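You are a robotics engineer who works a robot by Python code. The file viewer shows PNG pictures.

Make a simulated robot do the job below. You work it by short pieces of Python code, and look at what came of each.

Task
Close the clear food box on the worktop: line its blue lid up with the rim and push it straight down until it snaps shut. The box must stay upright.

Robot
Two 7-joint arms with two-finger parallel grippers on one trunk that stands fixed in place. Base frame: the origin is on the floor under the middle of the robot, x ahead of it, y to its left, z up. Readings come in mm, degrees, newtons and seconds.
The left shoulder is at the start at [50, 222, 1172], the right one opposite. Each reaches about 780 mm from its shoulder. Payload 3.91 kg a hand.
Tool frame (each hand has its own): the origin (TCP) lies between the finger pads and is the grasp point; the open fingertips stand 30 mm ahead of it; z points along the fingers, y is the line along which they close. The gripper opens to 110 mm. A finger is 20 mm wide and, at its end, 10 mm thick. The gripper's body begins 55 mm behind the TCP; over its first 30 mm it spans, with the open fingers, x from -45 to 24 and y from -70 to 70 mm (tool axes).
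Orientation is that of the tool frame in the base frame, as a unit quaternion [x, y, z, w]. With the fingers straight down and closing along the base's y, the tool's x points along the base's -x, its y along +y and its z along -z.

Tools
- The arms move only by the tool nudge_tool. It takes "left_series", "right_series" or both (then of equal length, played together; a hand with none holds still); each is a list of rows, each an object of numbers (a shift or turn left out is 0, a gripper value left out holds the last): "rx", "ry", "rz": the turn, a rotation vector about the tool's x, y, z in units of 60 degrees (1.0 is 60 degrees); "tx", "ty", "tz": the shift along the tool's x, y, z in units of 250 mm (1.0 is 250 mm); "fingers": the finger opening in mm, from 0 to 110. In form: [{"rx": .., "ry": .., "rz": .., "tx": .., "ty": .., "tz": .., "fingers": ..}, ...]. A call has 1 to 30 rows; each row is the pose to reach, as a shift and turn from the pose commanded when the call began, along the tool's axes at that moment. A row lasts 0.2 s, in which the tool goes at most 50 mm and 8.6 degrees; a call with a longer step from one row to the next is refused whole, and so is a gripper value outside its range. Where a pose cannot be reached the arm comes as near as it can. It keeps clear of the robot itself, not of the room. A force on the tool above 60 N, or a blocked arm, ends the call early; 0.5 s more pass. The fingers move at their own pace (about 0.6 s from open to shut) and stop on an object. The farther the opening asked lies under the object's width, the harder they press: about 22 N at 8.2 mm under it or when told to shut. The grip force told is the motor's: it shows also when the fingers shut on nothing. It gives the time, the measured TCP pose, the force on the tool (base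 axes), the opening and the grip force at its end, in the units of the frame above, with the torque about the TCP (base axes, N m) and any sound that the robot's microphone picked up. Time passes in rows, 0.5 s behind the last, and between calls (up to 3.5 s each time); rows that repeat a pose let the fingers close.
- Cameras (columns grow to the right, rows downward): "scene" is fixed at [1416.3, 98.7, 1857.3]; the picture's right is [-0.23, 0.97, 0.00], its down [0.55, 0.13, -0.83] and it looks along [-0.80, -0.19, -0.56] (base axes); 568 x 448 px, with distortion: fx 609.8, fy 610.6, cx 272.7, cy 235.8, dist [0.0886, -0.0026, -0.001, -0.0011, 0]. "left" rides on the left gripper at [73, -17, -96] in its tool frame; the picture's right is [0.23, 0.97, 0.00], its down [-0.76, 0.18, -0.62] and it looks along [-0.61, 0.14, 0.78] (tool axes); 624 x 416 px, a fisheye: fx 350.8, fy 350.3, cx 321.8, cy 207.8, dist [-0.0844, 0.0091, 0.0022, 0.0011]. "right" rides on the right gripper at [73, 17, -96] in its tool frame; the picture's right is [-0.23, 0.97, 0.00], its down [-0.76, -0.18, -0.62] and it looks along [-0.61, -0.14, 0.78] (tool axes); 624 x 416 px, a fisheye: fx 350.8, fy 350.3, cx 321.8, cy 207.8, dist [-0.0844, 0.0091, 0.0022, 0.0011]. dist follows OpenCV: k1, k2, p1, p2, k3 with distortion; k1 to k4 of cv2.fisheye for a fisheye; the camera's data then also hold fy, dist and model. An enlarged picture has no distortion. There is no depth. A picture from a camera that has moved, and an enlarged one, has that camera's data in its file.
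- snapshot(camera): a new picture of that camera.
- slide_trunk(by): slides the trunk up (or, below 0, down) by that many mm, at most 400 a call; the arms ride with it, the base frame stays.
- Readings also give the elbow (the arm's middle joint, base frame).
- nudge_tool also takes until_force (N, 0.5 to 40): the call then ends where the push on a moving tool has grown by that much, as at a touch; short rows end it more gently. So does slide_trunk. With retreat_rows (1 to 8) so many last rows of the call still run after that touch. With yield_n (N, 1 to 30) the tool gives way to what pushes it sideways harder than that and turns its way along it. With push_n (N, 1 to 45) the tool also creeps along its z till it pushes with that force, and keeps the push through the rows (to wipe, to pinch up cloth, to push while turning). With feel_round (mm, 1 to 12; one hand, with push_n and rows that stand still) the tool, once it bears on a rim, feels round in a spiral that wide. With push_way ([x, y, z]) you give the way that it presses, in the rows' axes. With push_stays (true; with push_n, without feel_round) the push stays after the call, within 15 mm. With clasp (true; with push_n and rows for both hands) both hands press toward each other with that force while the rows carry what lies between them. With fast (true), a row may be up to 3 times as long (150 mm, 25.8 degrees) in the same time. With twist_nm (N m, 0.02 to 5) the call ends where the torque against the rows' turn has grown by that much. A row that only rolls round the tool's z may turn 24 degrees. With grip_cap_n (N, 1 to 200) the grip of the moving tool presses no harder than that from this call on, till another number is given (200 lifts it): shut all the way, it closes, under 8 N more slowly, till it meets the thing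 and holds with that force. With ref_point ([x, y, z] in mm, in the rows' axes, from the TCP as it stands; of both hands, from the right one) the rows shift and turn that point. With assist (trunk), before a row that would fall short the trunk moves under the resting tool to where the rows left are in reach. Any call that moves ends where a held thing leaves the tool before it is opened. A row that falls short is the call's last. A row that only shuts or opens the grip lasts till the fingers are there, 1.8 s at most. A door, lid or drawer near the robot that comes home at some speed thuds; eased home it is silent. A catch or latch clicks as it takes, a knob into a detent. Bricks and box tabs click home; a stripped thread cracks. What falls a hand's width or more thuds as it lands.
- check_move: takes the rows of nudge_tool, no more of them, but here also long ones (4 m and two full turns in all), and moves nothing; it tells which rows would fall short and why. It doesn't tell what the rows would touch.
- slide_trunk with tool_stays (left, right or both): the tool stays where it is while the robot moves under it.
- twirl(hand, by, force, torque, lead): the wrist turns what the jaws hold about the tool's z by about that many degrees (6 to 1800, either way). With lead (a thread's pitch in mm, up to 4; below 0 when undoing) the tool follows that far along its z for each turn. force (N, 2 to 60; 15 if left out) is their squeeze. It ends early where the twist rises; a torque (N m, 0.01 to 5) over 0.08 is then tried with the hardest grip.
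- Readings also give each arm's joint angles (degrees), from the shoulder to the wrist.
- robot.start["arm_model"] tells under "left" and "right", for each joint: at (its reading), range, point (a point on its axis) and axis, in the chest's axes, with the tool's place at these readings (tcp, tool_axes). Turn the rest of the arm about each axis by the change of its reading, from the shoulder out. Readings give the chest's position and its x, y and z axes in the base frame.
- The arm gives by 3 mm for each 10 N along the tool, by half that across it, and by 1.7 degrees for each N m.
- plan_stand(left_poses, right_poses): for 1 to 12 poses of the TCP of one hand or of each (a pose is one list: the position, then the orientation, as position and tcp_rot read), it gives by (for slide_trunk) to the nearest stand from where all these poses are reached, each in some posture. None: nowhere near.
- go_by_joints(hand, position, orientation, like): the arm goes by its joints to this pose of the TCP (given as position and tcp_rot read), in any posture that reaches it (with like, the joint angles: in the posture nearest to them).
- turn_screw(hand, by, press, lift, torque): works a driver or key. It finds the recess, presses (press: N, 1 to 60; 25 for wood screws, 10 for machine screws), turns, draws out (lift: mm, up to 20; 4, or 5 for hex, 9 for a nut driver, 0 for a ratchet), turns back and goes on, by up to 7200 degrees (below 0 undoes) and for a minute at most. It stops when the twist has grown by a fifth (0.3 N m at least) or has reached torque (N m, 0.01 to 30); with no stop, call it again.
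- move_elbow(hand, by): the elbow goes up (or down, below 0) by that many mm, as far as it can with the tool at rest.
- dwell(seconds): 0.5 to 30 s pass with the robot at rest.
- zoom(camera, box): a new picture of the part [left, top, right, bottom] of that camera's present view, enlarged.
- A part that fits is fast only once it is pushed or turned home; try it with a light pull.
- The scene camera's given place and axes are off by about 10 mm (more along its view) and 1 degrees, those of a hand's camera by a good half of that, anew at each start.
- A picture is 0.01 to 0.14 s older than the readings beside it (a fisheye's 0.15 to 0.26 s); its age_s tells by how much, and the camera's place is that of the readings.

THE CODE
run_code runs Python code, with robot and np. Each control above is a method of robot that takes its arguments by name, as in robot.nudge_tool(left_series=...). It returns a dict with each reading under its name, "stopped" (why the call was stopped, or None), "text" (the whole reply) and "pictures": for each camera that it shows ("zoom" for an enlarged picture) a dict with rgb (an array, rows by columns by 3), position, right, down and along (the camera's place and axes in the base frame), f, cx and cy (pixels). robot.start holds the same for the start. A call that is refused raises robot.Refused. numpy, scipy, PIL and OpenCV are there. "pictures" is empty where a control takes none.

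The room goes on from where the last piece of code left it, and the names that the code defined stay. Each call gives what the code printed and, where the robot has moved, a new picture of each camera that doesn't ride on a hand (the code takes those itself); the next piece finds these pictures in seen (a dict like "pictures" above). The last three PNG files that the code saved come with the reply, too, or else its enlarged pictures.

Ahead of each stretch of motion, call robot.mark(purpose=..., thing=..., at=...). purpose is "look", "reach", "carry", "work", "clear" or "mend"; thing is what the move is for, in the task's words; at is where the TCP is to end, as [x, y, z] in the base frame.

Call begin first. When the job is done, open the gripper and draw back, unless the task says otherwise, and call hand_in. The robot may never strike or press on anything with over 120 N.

Request:
begin()

```text
The code runs in /workdir/runs/start0.
t: 0.0
left_position: [389.4, 308.4, 1169.0]
left_tcp_rot: [0.0, 1.0, 0.0, -0.001]
left_wrist_force: [0.1, 0.3, -0.6]
left_torque: [-0.01, 0.01, 0.03]
left_width: 109.7
left_grip_force: 0.1
left_joint angles: [110.8, 62.8, -79.9, 103.1, -72.9, 115.2, -134.9]
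left_elbow: [191.1, 478.2, 1229.6]
right_position: [229.1, -332.1, 1164.6]
right_tcp_rot: [0.0, 1.0, 0.0, 0.0]
right_wrist_force: [0.2, 0.0, 0.3]
right_torque: [-0.01, 0.0, -0.01]
right_width: 110.0
right_grip_force: 0.0
right_joint angles: [31.7, 107.8, 5.5, 131.3, -51.9, 106.3, -137.4]
right_elbow: [16.6, -502.8, 1259.7]
trunk travel left (down, up): [-414.0, 68.0]
chest position: [0.6, -0.7, 1172.3]
chest axes: [[1.0, 0.0, 0.0], [0.0, 1.0, 0.0], [0.0, 0.0, 1.0]]
at 0 s; pictures: scene
```

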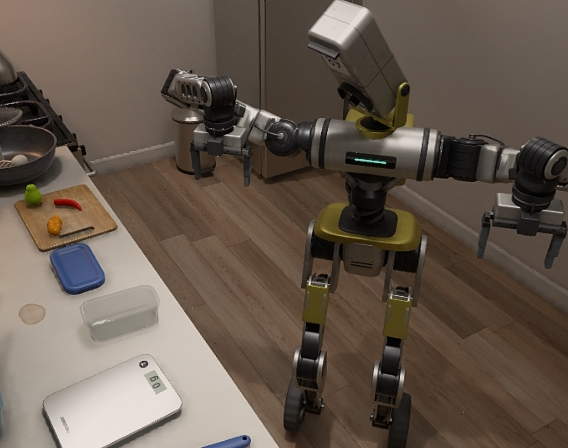

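```python
from PIL import Image
import cv2
print(robot.start.keys())
print(robot.start['arm_model'])
def save(p,name,s=1):
    im=Image.fromarray(p['rgb'].astype(np.uint8))
    if s!=1: im=im.resize((int(im.width*s),int(im.height*s)),Image.LANCZOS)
    im.save(name)
def info(p): return {k:v for k,v in p.items() if k!='rgb'}
s0=robot.start['pictures']['scene']; print(info(s0))
z0=robot.zoom(camera='scene',box=[30,230,180,350])['pictures']['zoom']; print(info(z0), z0['rgb'].shape)
save(z0,'z0.png',2)
l0=robot.snapshot(camera='left')['pictures']['left']; r0=robot.snapshot(camera='right')['pictures']['right']
print(info(l0));print(info(r0))
save(l0,'l0.png',1.5);save(r0,'r0.png',1.5)
```

```text
dict_keys(['stopped', 'text', 't', 'left_position', 'left_tcp_rot', 'left_wrist_force', 'left_torque', 'left_width', 'left_grip_force', 'left_joint angles', 'left_elbow', 'right_position', 'right_tcp_rot', 'right_wrist_force', 'right_torque', 'right_width', 'right_grip_force', 'right_joint angles', 'right_elbow', 'trunk travel left (down, up)', 'chest position', 'chest axes', 'pictures', 'arm_model'])
{'left': {'at': [110.82, 62.8, -79.93, 103.1, -72.89, 115.16, -134.94], 'range': [[-66.0, 170.0], [-23.0, 147.0], [-147.0, 147.0], [2.0, 144.0], [-164.0, 164.0], [-115.0, 115.0], [-172.0, 172.0]], 'point': [[50.0, 157.8, 0.0], [50.0, 222.2, 0.0], [88.1, 301.7, 14.5], [192.3, 477.9, 57.8], [263.0, 434.3, 102.4], [388.3, 309.0, 185.7], [388.3, 308.9, 130.7]], 'axis': [[0.0, -1.0, 0.0], [-0.3554, 0.0, 0.9347], [-0.4272, -0.8895, -0.1624], [0.4954, -0.0799, -0.865], [-0.6399, 0.6398, -0.4256], [0.7072, 0.707, -0.0005], [0.0, 0.0007, 1.0]], 'slides': [False, False, False, False, False, False, False], 'tcp': [388.3, 308.8, -4.3], 'tool_axes': [[-1.0, -0.0008, 0.0], [-0.0008, 1.0, -0.0007], [0.0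, -0.0007, -1.0]]}, 'right': {'at': [31.72, 107.78, 5.55, 131.27, -51.92, 106.3, -137.36], 'range': [[-66.0, 170.0], [-23.0, 147.0], [-147.0, 147.0], [2.0, 144.0], [-164.0, 164.0], [-115.0, 115.0], [-172.0, 172.0]], 'point': [[50.0, -157.8, 0.0], [50.0, -222.2, 0.0], [35.7, -307.3, 23.2], [18.2, -505.0, 89.3], [91.4, -459.0, 127.1], [229.6, -331.7, 182.0], [229.6, -331.7, 127.0]], 'axis': [[0.0, -1.0, 0.0], [-0.8507, 0.0, -0.5257], [-0.1605, -0.9522, 0.2598], [-0.5805, 0.3039, 0.7554], [0.7059, 0.6503, 0.2808], [-0.6775, 0.7355, -0.0001], [0.0001, 0.0, -1.0]], 'slides': [False, False, False, False, False, False, False], 'tcp': [229.6, -331.7, -8.0], 'tool_axes': [[-1.0, -0.0002, -0.0001], [-0.0002, 1.0, 0.0], [0.0001, 0.0, -1.0]]}}
{'position': array([1416.3,   98.7, 1857.3]), 'right': array([-0.2328,  0.9725,  0.    ]), 'down': array([ 0.5489,  0.1314, -0.8255]), 'along': array([-0.8028, -0.1921, -0.5645]), 'f': 609.8, 'cx': 272.7, 'cy': 235.8, 'fy': 610.6, 'dist': array([ 0.0886, -0.0026, -0.001 , -0.0011,  0.    ]), 'model': 'radial', 'age_s': 0.082}
{'position': array([1416.3,   98.7, 1857.3]), 'right': array([-0.2328,  0.9725,  0.    ]), 'down': array([ 0.5489,  0.1314, -0.8255]), 'along': array([-0.8028, -0.1921, -0.5645]), 'f': 2285.2, 'cx': 904.8, 'cy': 21.4, 'age_s': 0.082} (447, 568, 3)
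{'position': array([ 315.5,  290.6, 1264.4]), 'right': array([-0.2289,  0.9735, -0.0012]), 'down': array([0.7616, 0.1799, 0.6227]), 'along': array([ 0.6063,  0.1417, -0.7826]), 'f': 350.8, 'cx': 321.8, 'cy': 207.8, 'fy': 350.3, 'dist': array([-0.0844,  0.0091,  0.0022,  0.0011]), 'model': 'fisheye', 'age_s': 0.207}
{'position': array([ 157.1, -315. , 1261.4]), 'right': array([2.275e-01, 9.738e-01, 4.000e-04]), 'down': array([ 0.7625, -0.1784,  0.622 ]), 'along': array([ 0.6058, -0.1412, -0.783 ]), 'f': 350.8, 'cx': 321.8, 'cy': 207.8, 'fy': 350.3, 'dist': array([-0.0844,  0.0091,  0.0022,  0.0011]), 'model': 'fisheye', 'age_s': 0.227}
at 0 s; pictures: z0.png, l0.png, r0.png
```

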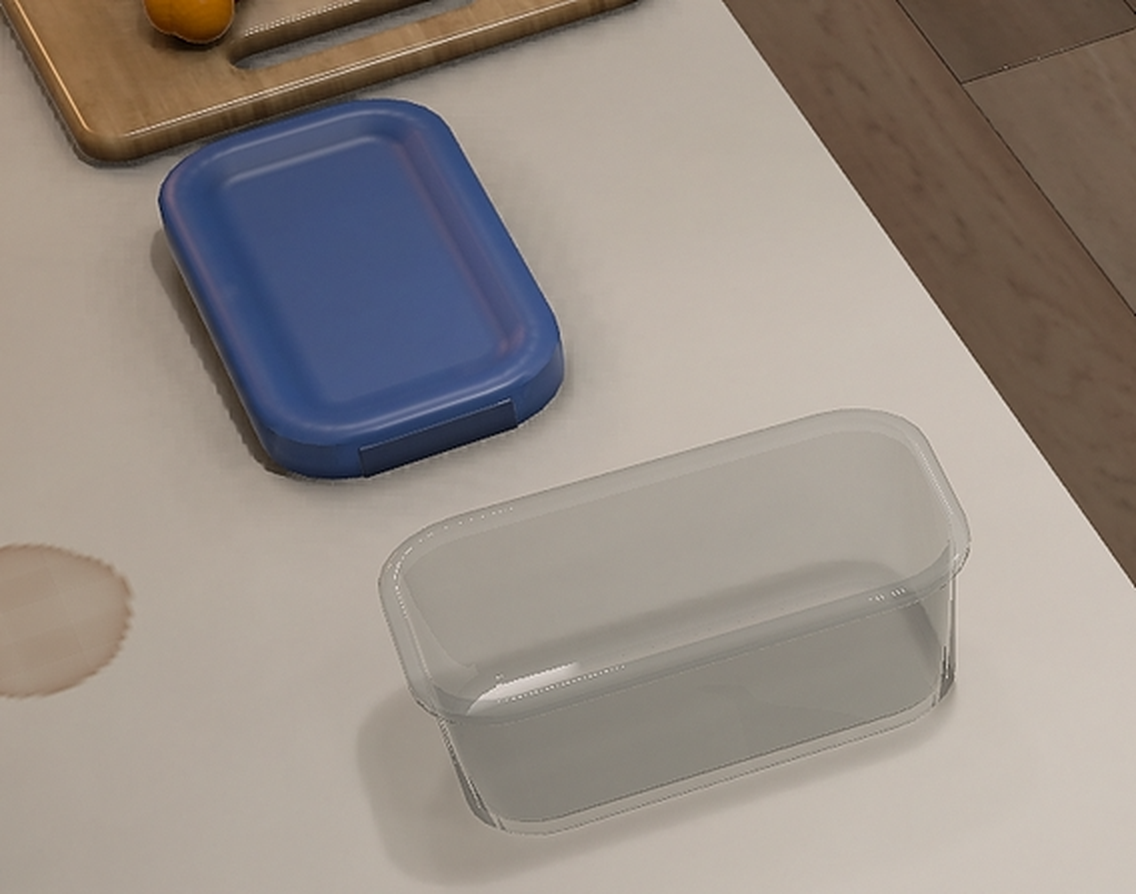

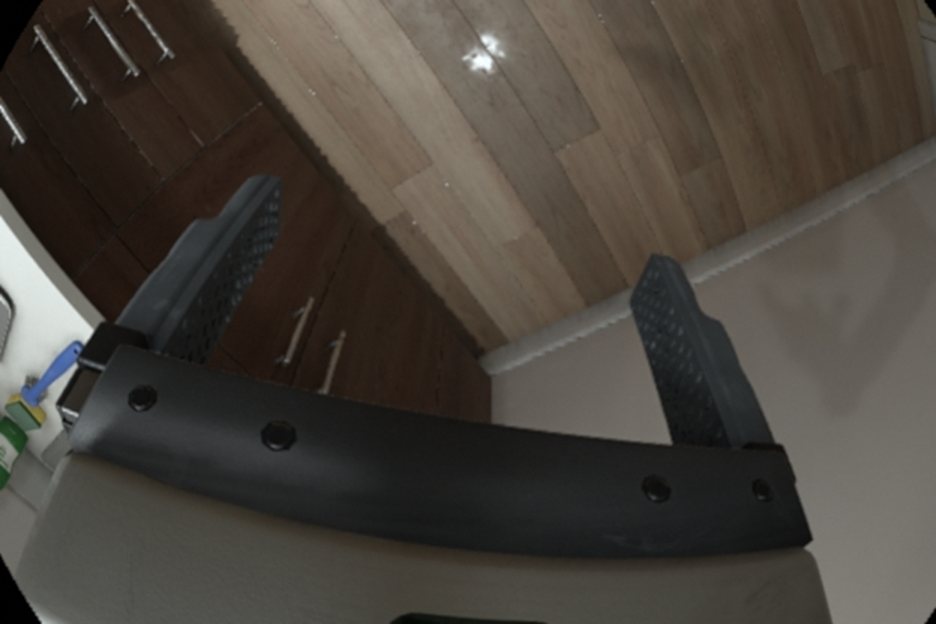

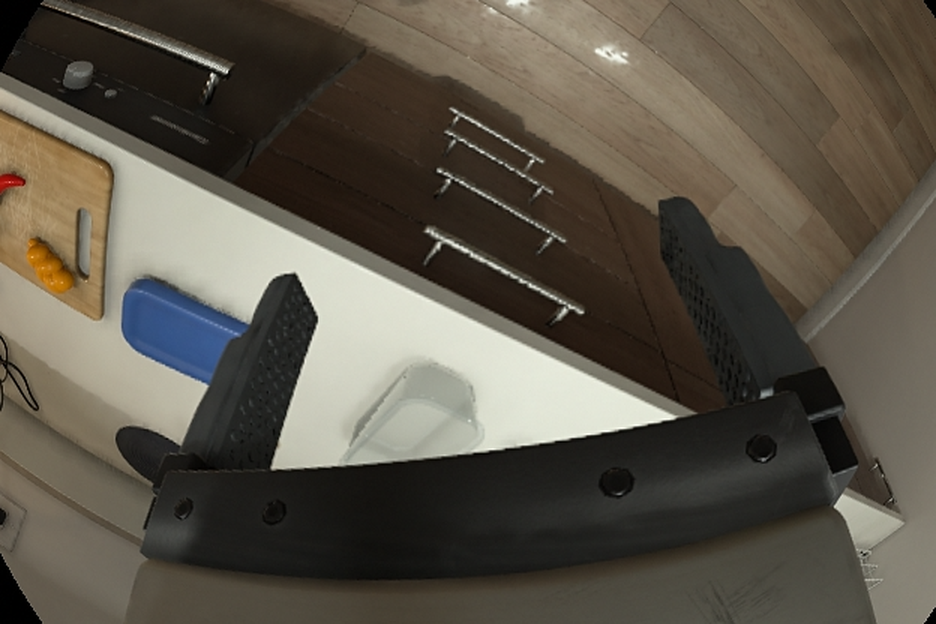

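```python
from scipy.spatial.transform import Rotation as Rot
from scipy.optimize import least_squares
def Kof(p): return np.array([[p['f'],0,p['cx']],[0,p.get('fy',p['f']),p['cy']],[0,0,1.]])
def Rof(p):
    R=np.array([p['right'],p['down'],p['along']]).T
    u,s,vt=np.linalg.svd(R); return u@vt
def ray(p,uv):
    uv=np.array(uv,float).reshape(-1,1,2)
    m=p.get('model')
    if m=='fisheye': n=cv2.fisheye.undistortPoints(uv,Kof(p),np.array(p['dist'],float))
    elif m=='radial': n=cv2.undistortPoints(uv,Kof(p),np.array(p['dist'],float))
    else: n=cv2.undistortPoints(uv,Kof(p),None)
    n=n.reshape(-1,2); d=np.c_[n,np.ones(len(n))]@Rof(p).T
    return d/np.linalg.norm(d,axis=1,keepdims=True)
def proj(p,X):
    X=np.array(X,float).reshape(-1,3); c=(X-p['position'])@Rof(p)
    m=p.get('model')
    if m=='fisheye':
        r=np.hypot(c[:,0],c[:,1]); th=np.arctan2(r,c[:,2]); k=p['dist']
        td=th*(1+k[0]*th**2+k[1]*th**4+k[2]*th**6+k[3]*th**8)
        return np.c_[p['f']*td*c[:,0]/r+p['cx'],p['fy']*td*c[:,1]/r+p['cy']]
    d=np.array(p['dist'],float) if m=='radial' else None
    return cv2.projectPoints(c,np.zeros(3),np.zeros(3),Kof(p),d)[0].reshape(-1,2)
def onz(p,uv,z):
    d=ray(p,uv); o=np.array(p['position']); return o+d*((z-o[2])/d[:,2])[:,None]
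def tri(obs):
    A=np.zeros((3,3));b=np.zeros(3)
    for p,uv in obs:
        d=ray(p,uv)[0];M=np.eye(3)-np.outer(d,d);A+=M;b+=M@p['position']
    X=np.linalg.solve(A,b)
    return X,[np.linalg.norm(np.cross(X-p['position'],ray(p,uv)[0])) for p,uv in obs]
np.set_printoptions(precision=2,suppress=True,linewidth=150)
zr1=robot.zoom(camera='right',box=[0,110,200,270])['pictures']['zoom']; print(info(zr1),zr1['rgb'].shape)
zr2=robot.zoom(camera='right',box=[200,215,350,315])['pictures']['zoom']; print(info(zr2),zr2['rgb'].shape)
z1=robot.zoom(camera='scene',box=[0,170,160,300])['pictures']['zoom']; print(info(z1),z1['rgb'].shape)
save(zr1,'a.png',2);save(zr2,'b.png',2);save(z1,'c.png',2)
```

```text
{'position': array([ 157.1, -315. , 1261.4]), 'right': array([0.23, 0.97, 0.  ]), 'down': array([ 0.76, -0.18,  0.62]), 'along': array([ 0.61, -0.14, -0.78]), 'f': 497.1, 'cx': 805.9, 'cy': 359.7, 'age_s': 0.227} (624, 624, 3)
{'position': array([ 157.1, -315. , 1261.4]), 'right': array([0.23, 0.97, 0.  ]), 'down': array([ 0.76, -0.18,  0.62]), 'along': array([ 0.61, -0.14, -0.78]), 'f': 1337.8, 'cx': 511.4, 'cy': 72.8, 'age_s': 0.227} (624, 624, 3)
{'position': array([1416.3,   98.7, 1857.3]), 'right': array([-0.23,  0.97,  0.  ]), 'down': array([ 0.55,  0.13, -0.83]), 'along': array([-0.8 , -0.19, -0.56]), 'f': 2108.7, 'cx': 940.8, 'cy': 225.8, 'age_s': 0.082} (447, 568, 3)
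at 0 s; pictures: a.png, b.png, c.png
```

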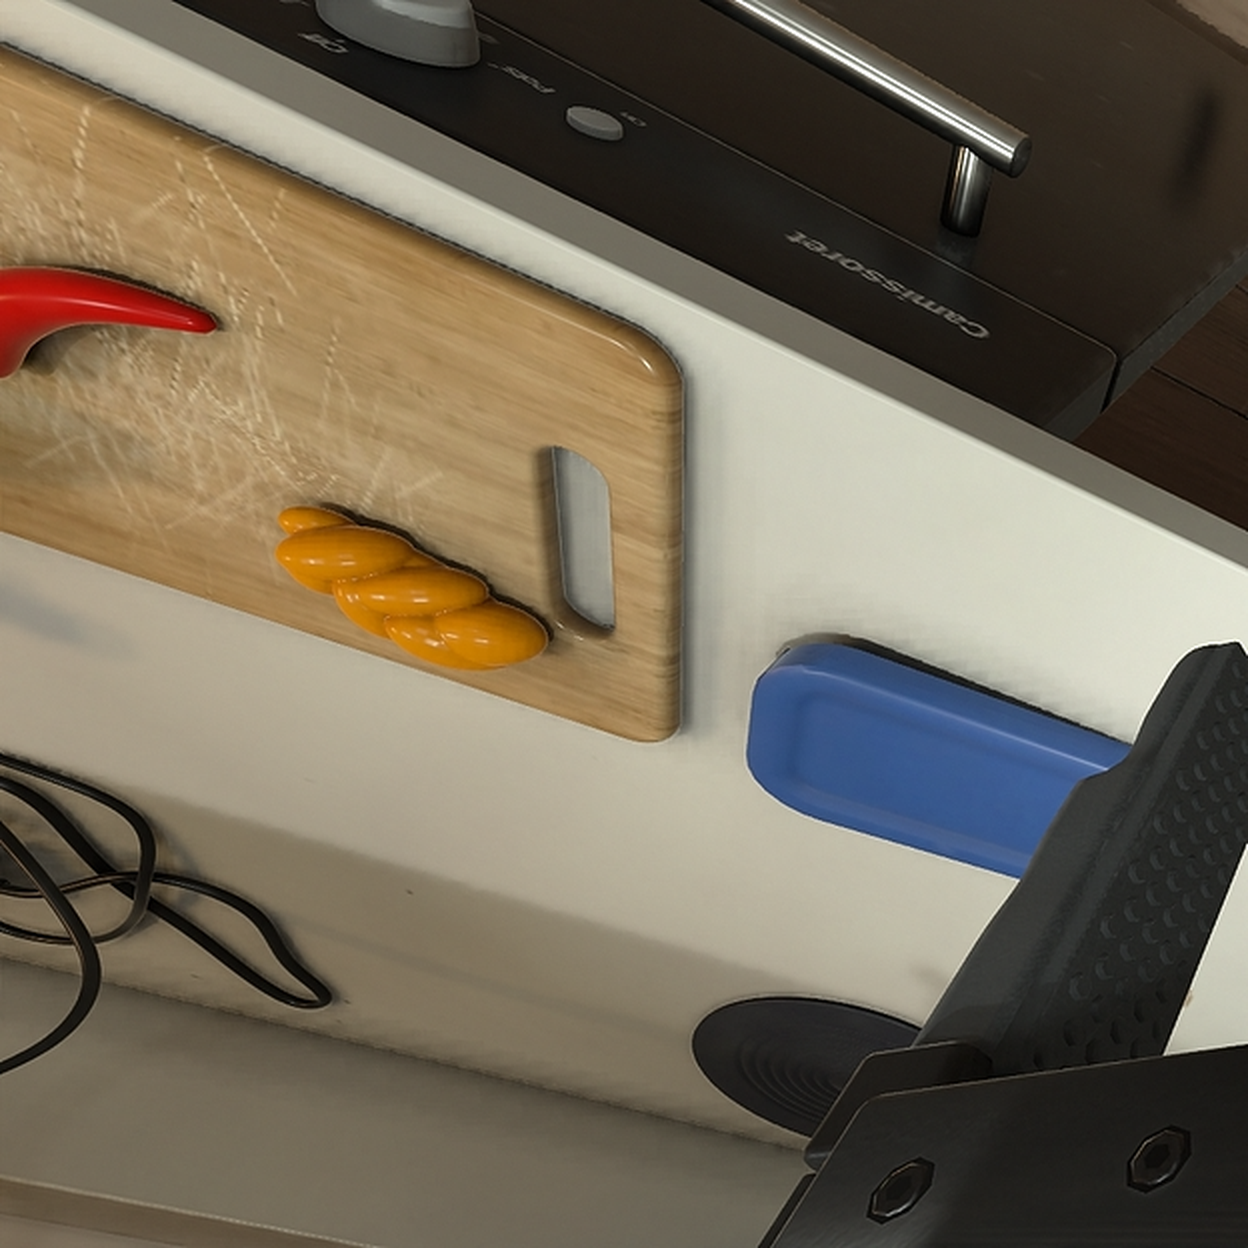

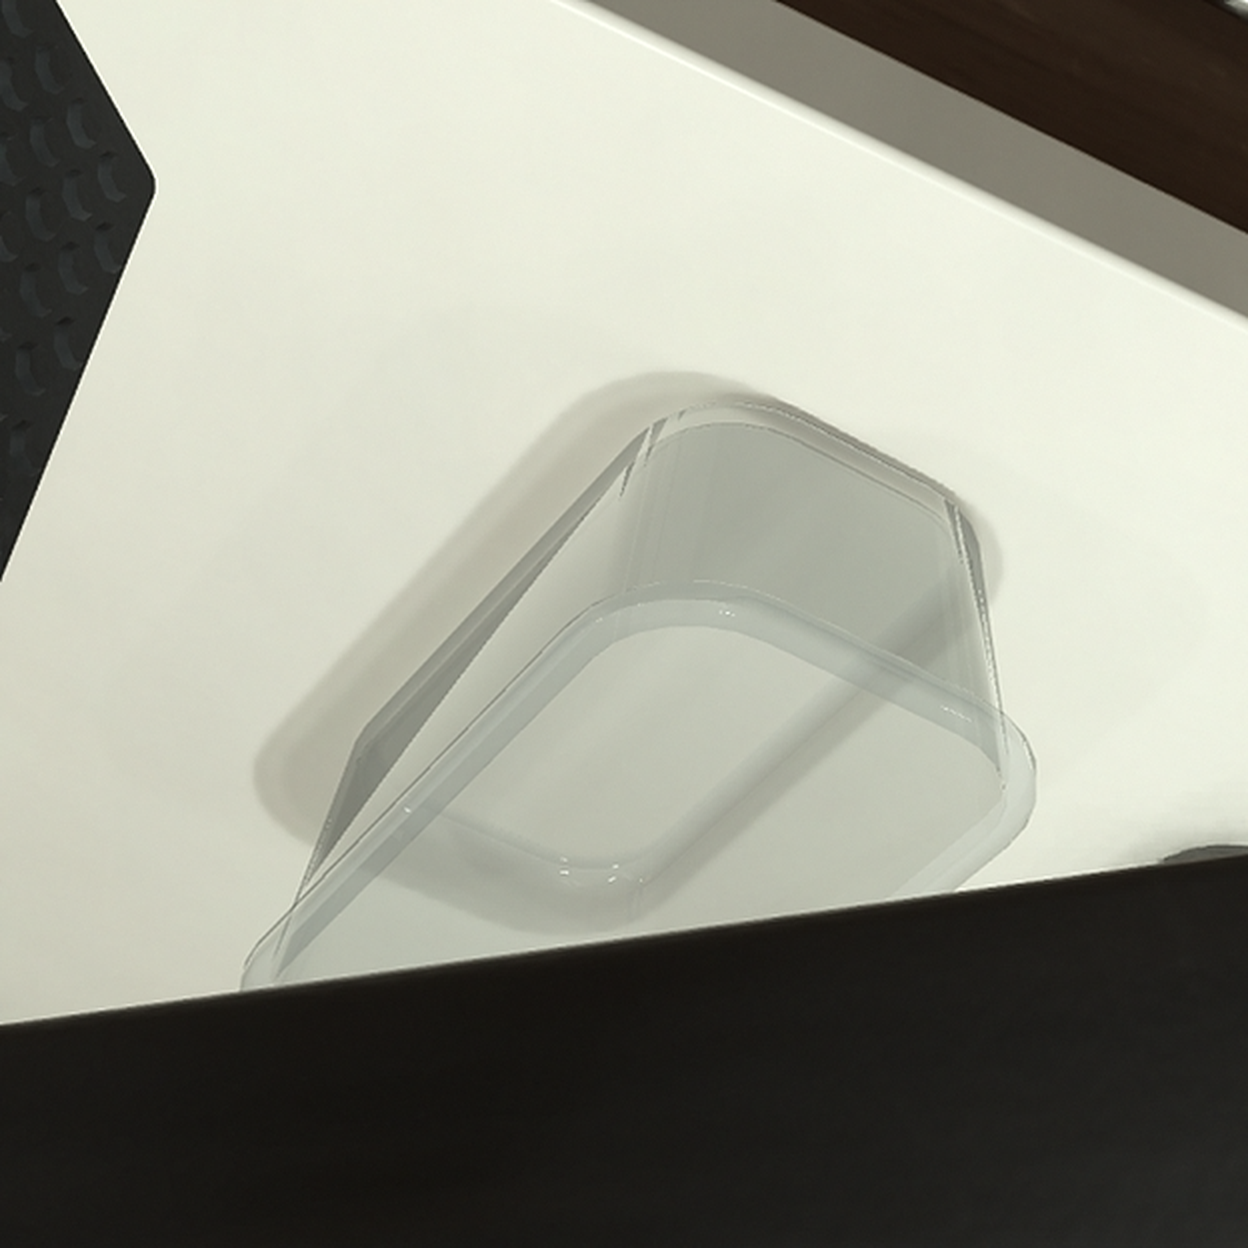

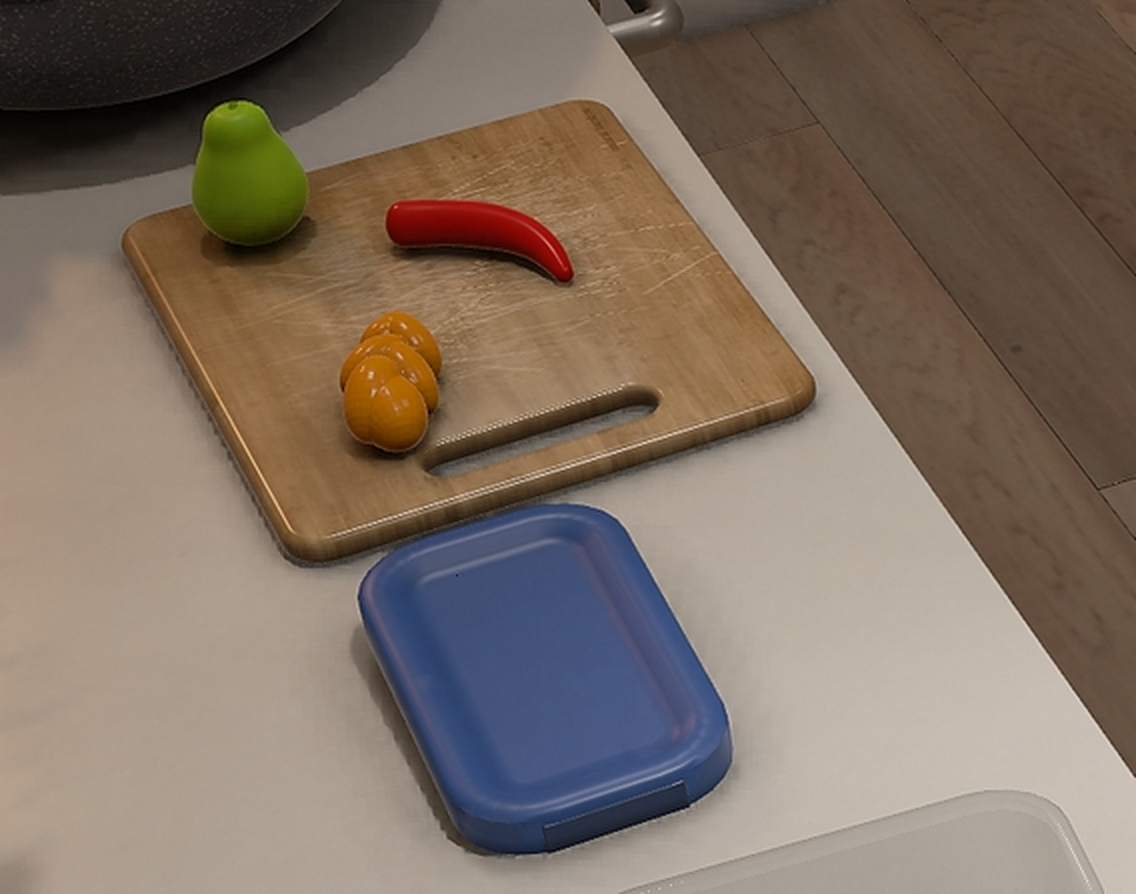

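```python
def h(uv,s=2): return (np.array(uv,float)+.5)/s-.5
print('chili',tri([(zr1,h([215,325])),(z1,h([568,277]))]))
print('board c1',tri([(zr1,h([655,355])),(z1,h([803,398]))]))
print('board c2',tri([(zr1,h([665,736])),(z1,h([303,543]))]))
print('lid c',tri([(zr1,h([785,675])),(z1,h([598,513]))]))
print('lid c2',tri([(zr1,h([765,790])),(z1,h([372,570]))]))
print('box c',tri([(zr2,h([690,590])),(z0,h([890,412]))]))
print('box c2',tri([(zr2,h([1036,780])),(z0,h([964,555]))]))
for z in (830,850,870,890):
    print(z, onz(z1,h([[610,30],[1130,768]]),z), onz(zr1,h([[100,22],[1240,572]]),z),onz(zr2,h([[560,0],[1240,323]]),z))
```

```text
chili (array([ 151.32, -740.18,  962.43]), [np.float64(4.602268621857553), np.float64(4.602268621857686)])
board c1 (array([ 189.79, -624.96,  951.91]), [np.float64(0.03157796807292755), np.float64(0.03157796807282112)])
board c2 (array([ 321.56, -759.59,  946.97]), [np.float64(5.191258026934447), np.float64(5.19125802693458)])
lid c (array([ 295.55, -655.21,  966.51]), [np.float64(1.7427684729334902), np.float64(1.7427684729336015)])
lid c2 (array([ 346.02, -716.03,  962.43]), [np.float64(2.0382446123823144), np.float64(2.0382446123825475)])
box c (array([ 435.59, -426.09,  989.72]), [np.float64(5.1985225147062915), np.float64(5.198522514706547)])
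box c2 (array([ 490.31, -383.33,  988.55]), [np.float64(8.222782207052193), np.float64(8.22278220705206)])
830 [[-262.75 -964.42  830.  ]
 [ 235.   -484.81  830.  ]] [[  59.7  -844.31  830.  ]
 [ 357.67 -551.12  830.  ]] [[ 434.16 -473.44  830.  ]
 [ 549.38 -358.1   830.  ]]
850 [[-230.06 -943.72  850.  ]
 [ 257.99 -473.45  850.  ]] [[  64.22 -819.77  850.  ]
 [ 348.38 -540.18  850.  ]] [[ 421.31 -466.09  850.  ]
 [ 531.2  -356.1   850.  ]]
870 [[-197.37 -923.02  870.  ]
 [ 280.99 -462.09  870.  ]] [[  68.73 -795.23  870.  ]
 [ 339.08 -529.23  870.  ]] [[ 408.47 -458.75  870.  ]
 [ 513.01 -354.11  870.  ]]
890 [[-164.68 -902.33  890.  ]
 [ 303.99 -450.73  890.  ]] [[  73.25 -770.69  890.  ]
 [ 329.78 -518.28  890.  ]] [[ 395.62 -451.4   890.  ]
 [ 494.82 -352.11  890.  ]]
at 0 s; pictures: none, as the robot has not moved
```

```python
def topview(p,c,z,half=110,res=0.25,ang=0,grid=20):
    n=int(2*half/res); a=np.radians(ang); e1=np.array([np.cos(a),np.sin(a),0]); e2=np.array([-np.sin(a),np.cos(a),0])
    u=(np.arange(n)-n/2)*res
    U,V=np.meshgrid(u,-u)
    X=np.array([c[0],c[1],z])+U[...,None]*e1+V[...,None]*e2
    uv=proj(p,X.reshape(-1,3)).reshape(n,n,2).astype(np.float32)
    im=cv2.remap(p['rgb'].astype(np.uint8),uv[...,0],uv[...,1],cv2.INTER_CUBIC)
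    if grid:
        for g in np.arange(-(half//grid)*grid,half+1,grid):
            for g2 in np.arange(-(half//grid)*grid,half+1,grid):
                cv2.drawMarker(im,(int(n/2+g/res),int(n/2-g2/res)),(255,0,0) if g or g2 else (0,255,0),cv2.MARKER_CROSS,6)
    return im
Image.fromarray(topview(z0,(370,-635),962,ang=45)).save('a.png')
Image.fromarray(topview(z0,(510,-450),995,ang=45)).save('b.png')
Image.fromarray(topview(zr2,(510,-450),995,ang=45)).save('c.png')
```

```text
at 0 s; pictures: a.png, b.png, c.png
```

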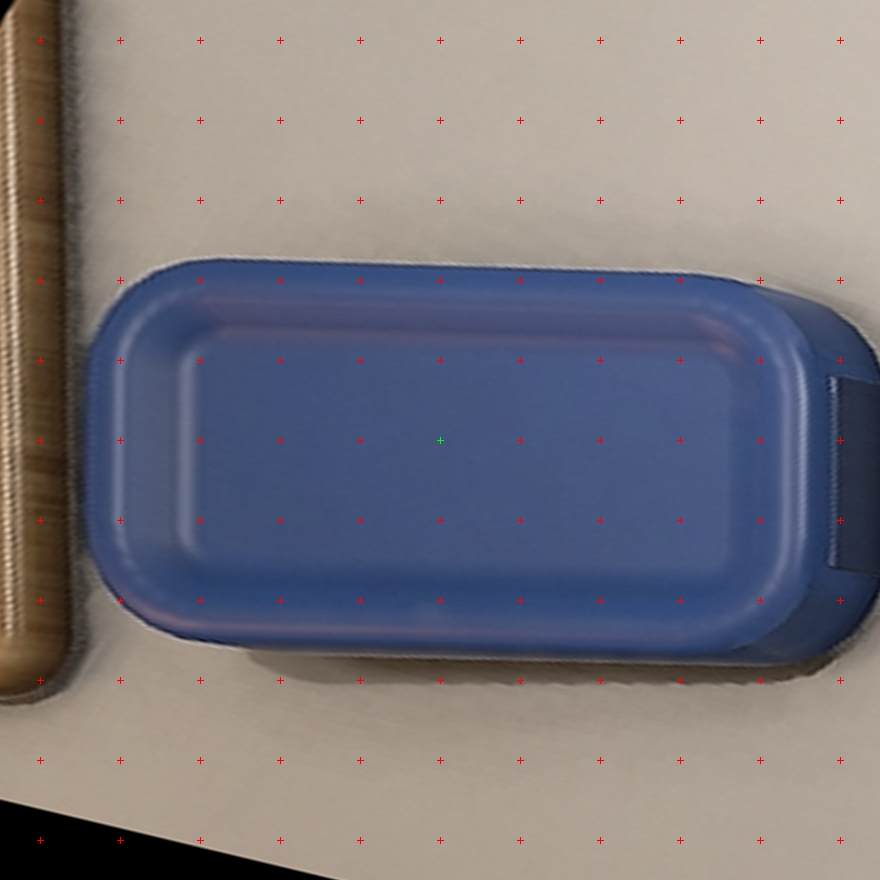

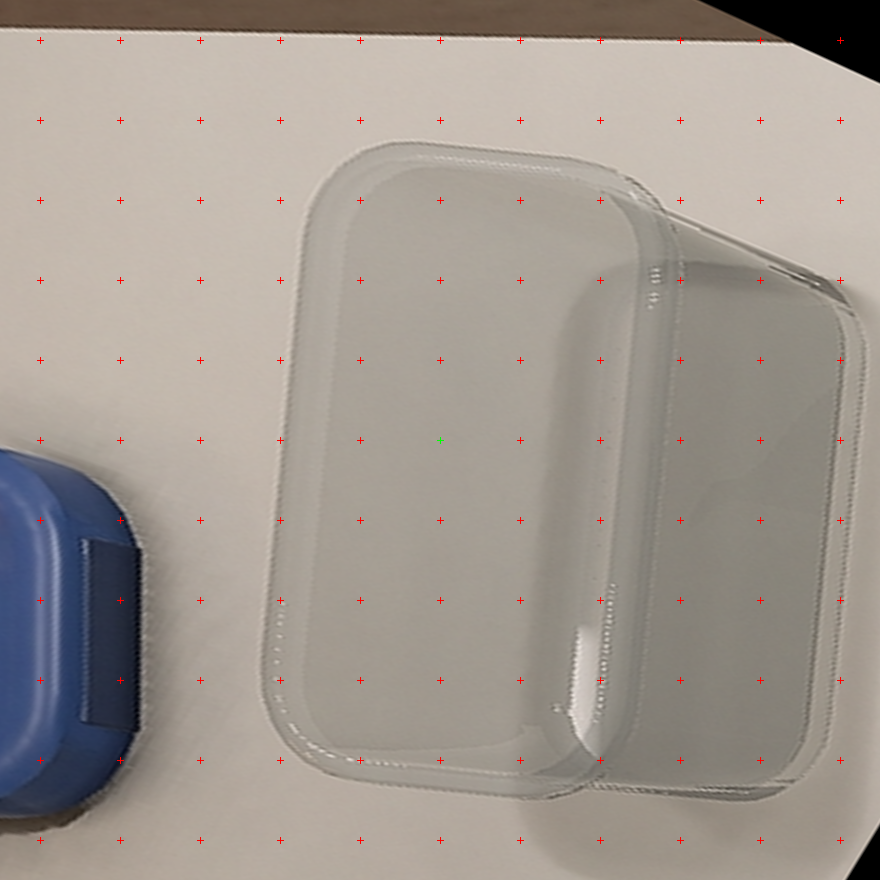

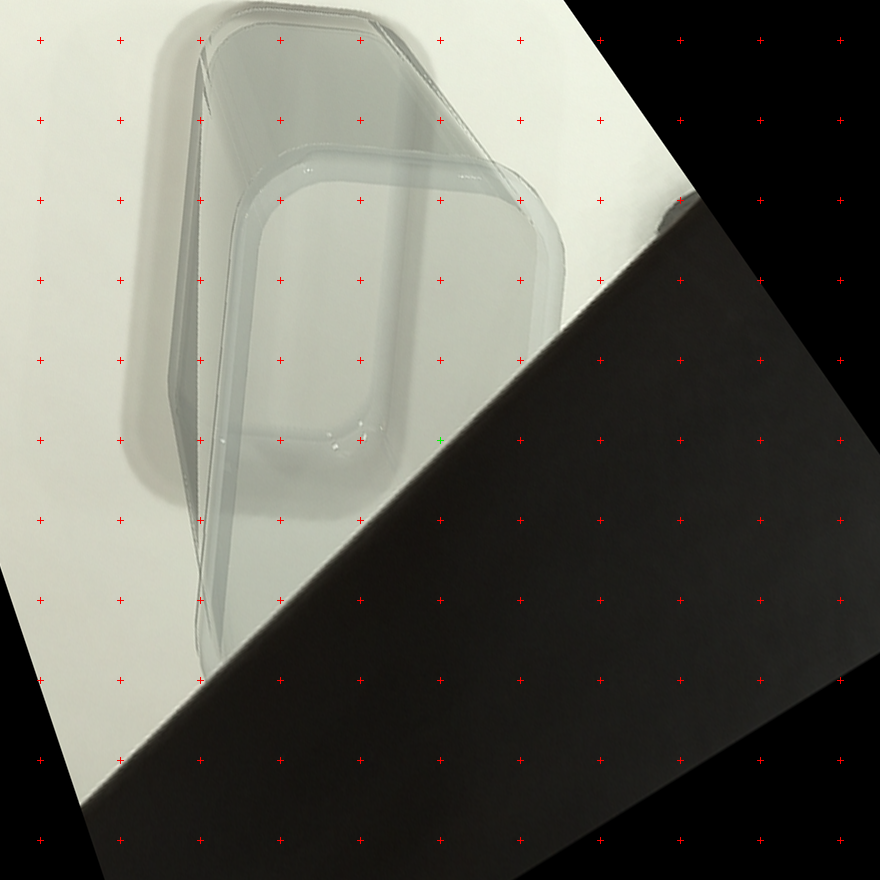

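```python
R0=Rot.from_quat([0,1,0,0])
def Ryaw(a): return Rot.from_euler('z',a,degrees=True)*R0
cmd={'p':np.array(robot.start['right_position'],float),'R':Rot.from_quat(robot.start['right_tcp_rot'])}
def rows_for(poses,fingers=None):
    rows=[]
    for i,(p,R) in enumerate(poses):
        t=cmd['R'].inv().apply(np.array(p)-cmd['p'])/250; r=np.degrees((cmd['R'].inv()*R).as_rotvec())/60
        d=dict(tx=t[0],ty=t[1],tz=t[2],rx=r[0],ry=r[1],rz=r[2]); d={k:float(v) for k,v in d.items()}
        if fingers is not None:
            f=fingers[i] if hasattr(fingers,'__len__') else fingers
            if f is not None: d['fingers']=float(f)
        rows.append(d)
    return rows
# camera in tool frame
Rc_t=cmd['R'].inv().as_matrix()@Rof(r0); pc_t=cmd['R'].inv().apply(r0['position']-cmd['p']); print(pc_t,Rc_t)
def camat(p,R):
    c=dict(r0); M=R.as_matrix()@Rc_t; c['position']=np.array(p)+R.apply(pc_t); c['right'],c['down'],c['along']=M.T; return c
def rrect(c,z,ang,L,W,r,n=10):
    pts=[]
    for (sx,sy,a0) in [(1,1,0),(-1,1,90),(-1,-1,180),(1,-1,270)]:
        for a in np.radians(np.linspace(a0,a0+90,n)): pts.append([sx*(L/2-r)+r*np.cos(a),sy*(W/2-r)+r*np.sin(a)])
    pts=np.array(pts); out=[]
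    for a,b in zip(pts,np.roll(pts,-1,0)):
        k=max(1,int(np.linalg.norm(b-a)/4)); out+= [a+(b-a)*t for t in np.arange(k)/k]
    pts=np.array(out);a=np.radians(ang);M=np.array([[np.cos(a),-np.sin(a)],[np.sin(a),np.cos(a)]])
    return np.c_[pts@M.T+np.array(c[:2]),np.full(len(pts),z)]
ims=[]
for p,y in [((320,-410,1160),-30),((335,-430,1160),-40),((350,-540,1130),-85),((372,-636,1100),-125),((372,-636,1080),-136),((372,-636,1030),-136)]:
    c=camat(p,Ryaw(y)); im=r0['rgb'].copy().astype(np.uint8)
    for X,col in [(rrect((510,-460),988,-49,156,88,25),(255,0,0)),(rrect((372,-636),958,44,178,95,28),(0,255,255))]:
        cv2.polylines(im,[proj(c,X).astype(np.int32)],True,col,2)
    ims.append(im)
Image.fromarray(np.vstack([np.hstack(ims[i:i+2]) for i in (0,2,4)])).save('a.png')
path=[((335,-430,1160),Ryaw(-40)),((350,-540,1130),Ryaw(-85)),((372,-636,1080),Ryaw(-136)),((372,-636,970),Ryaw(-136)),((372,-636,1060),Ryaw(-136)),((510,-460,1060),Ryaw(-49)),((510,-460,1000),Ryaw(-49))]
print(robot.check_move(right_series=rows_for(path))['text'])
```

```text
[ 72.   17.1 -96.8] [[-0.23 -0.76 -0.61]
 [ 0.97 -0.18 -0.14]
 [-0.   -0.62  0.78]]
every row is in reach
at 0 s; pictures: scene, a.png
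```

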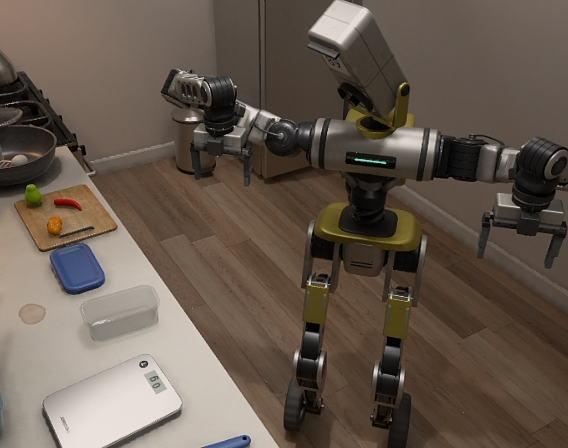

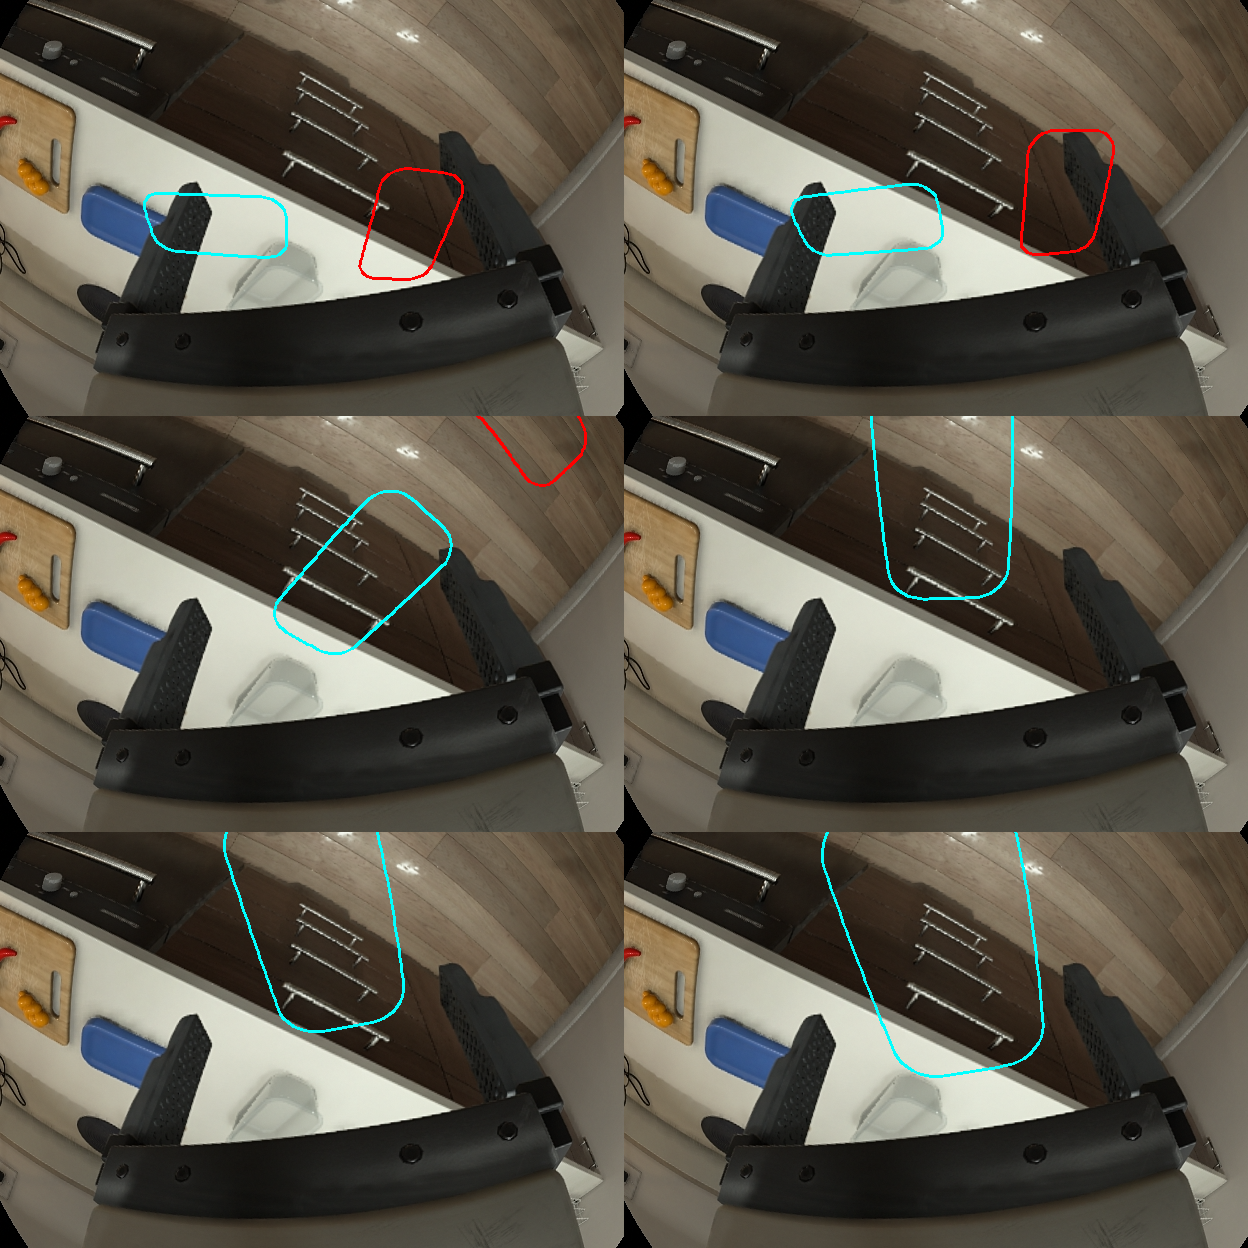

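```python
cmd['yaw']=0.
def ease(n,a=0.3):
    t=(np.arange(n)+.5)/n; v=np.minimum(1,np.minimum(t,1-t)/a); return np.cumsum(v)/v.sum()
def brief(r):
    for k in r:
        if k.startswith('right') or k in('stopped','t','chest position') or 'sound' in k: print(k,r[k])
def go(p,yaw,fingers=None,n=None,step=40,**kw):
    p=np.array(p,float); d=np.linalg.norm(p-cmd['p']); da=abs(yaw-cmd['yaw'])
    if n is None:
        n=2
        while np.diff(np.r_[0,ease(n)]).max()*max(d/step,da/8.2)>1: n+=1
    poses=[(cmd['p']+(p-cmd['p'])*s,Ryaw(cmd['yaw']+(yaw-cmd['yaw'])*s)) for s in ease(n)]
    r=robot.nudge_tool(right_series=rows_for(poses,fingers),**kw)
    cmd.update(p=p,R=Ryaw(yaw),yaw=yaw); brief(r); return r
def zbox(c,X,m=12):
    uv=proj(c,X); H,W=c['rgb'].shape[:2]
    return [int(max(0,uv[:,0].min()-m)),int(max(0,uv[:,1].min()-m)),int(min(W,uv[:,0].max()+m)),int(min(H,uv[:,1].max()+m))]
robot.mark(purpose='reach',thing='blue lid',at=[372,-636,972])
m1=go((332,-412,1150),-28)
r1=robot.snapshot(camera='right')['pictures']['right']
BOX=np.r_[rrect((510,-460),988,-49,156,88,25),rrect((510,-460),938,-49,146,78,25)]; LID=np.r_[rrect((372,-636),958,44,178,95,28),rrect((372,-636),938,44,178,95,28)]
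r1b=robot.zoom(camera='right',box=zbox(r1,BOX))['pictures']['zoom']
r1l=robot.zoom(camera='right',box=zbox(r1,LID))['pictures']['zoom']
save(r1,'a.png',2);save(r1b,'b.png',2);save(r1l,'c.png',2)
```

```text
stopped None
t 1.5
right_position [332.2, -412.2, 1148.0]
right_tcp_rot [0.243, 0.97, -0.002, 0.0]
right_wrist_force [0.1, -0.9, -0.6]
right_torque [-0.01, -0.01, -0.02]
right_width 110.0
right_grip_force 0.1
right_joint angles [5.7, 116.9, 7.0, 107.4, -60.6, 93.7, -133.3]
right_elbow [54.9, -488.2, 1311.2]
right joints allow a turn about the tool's z of [320.0, -40.0]
chest position [0.6, -0.7, 1172.6]
at 2 s; pictures: scene, a.png, b.png, c.png
```

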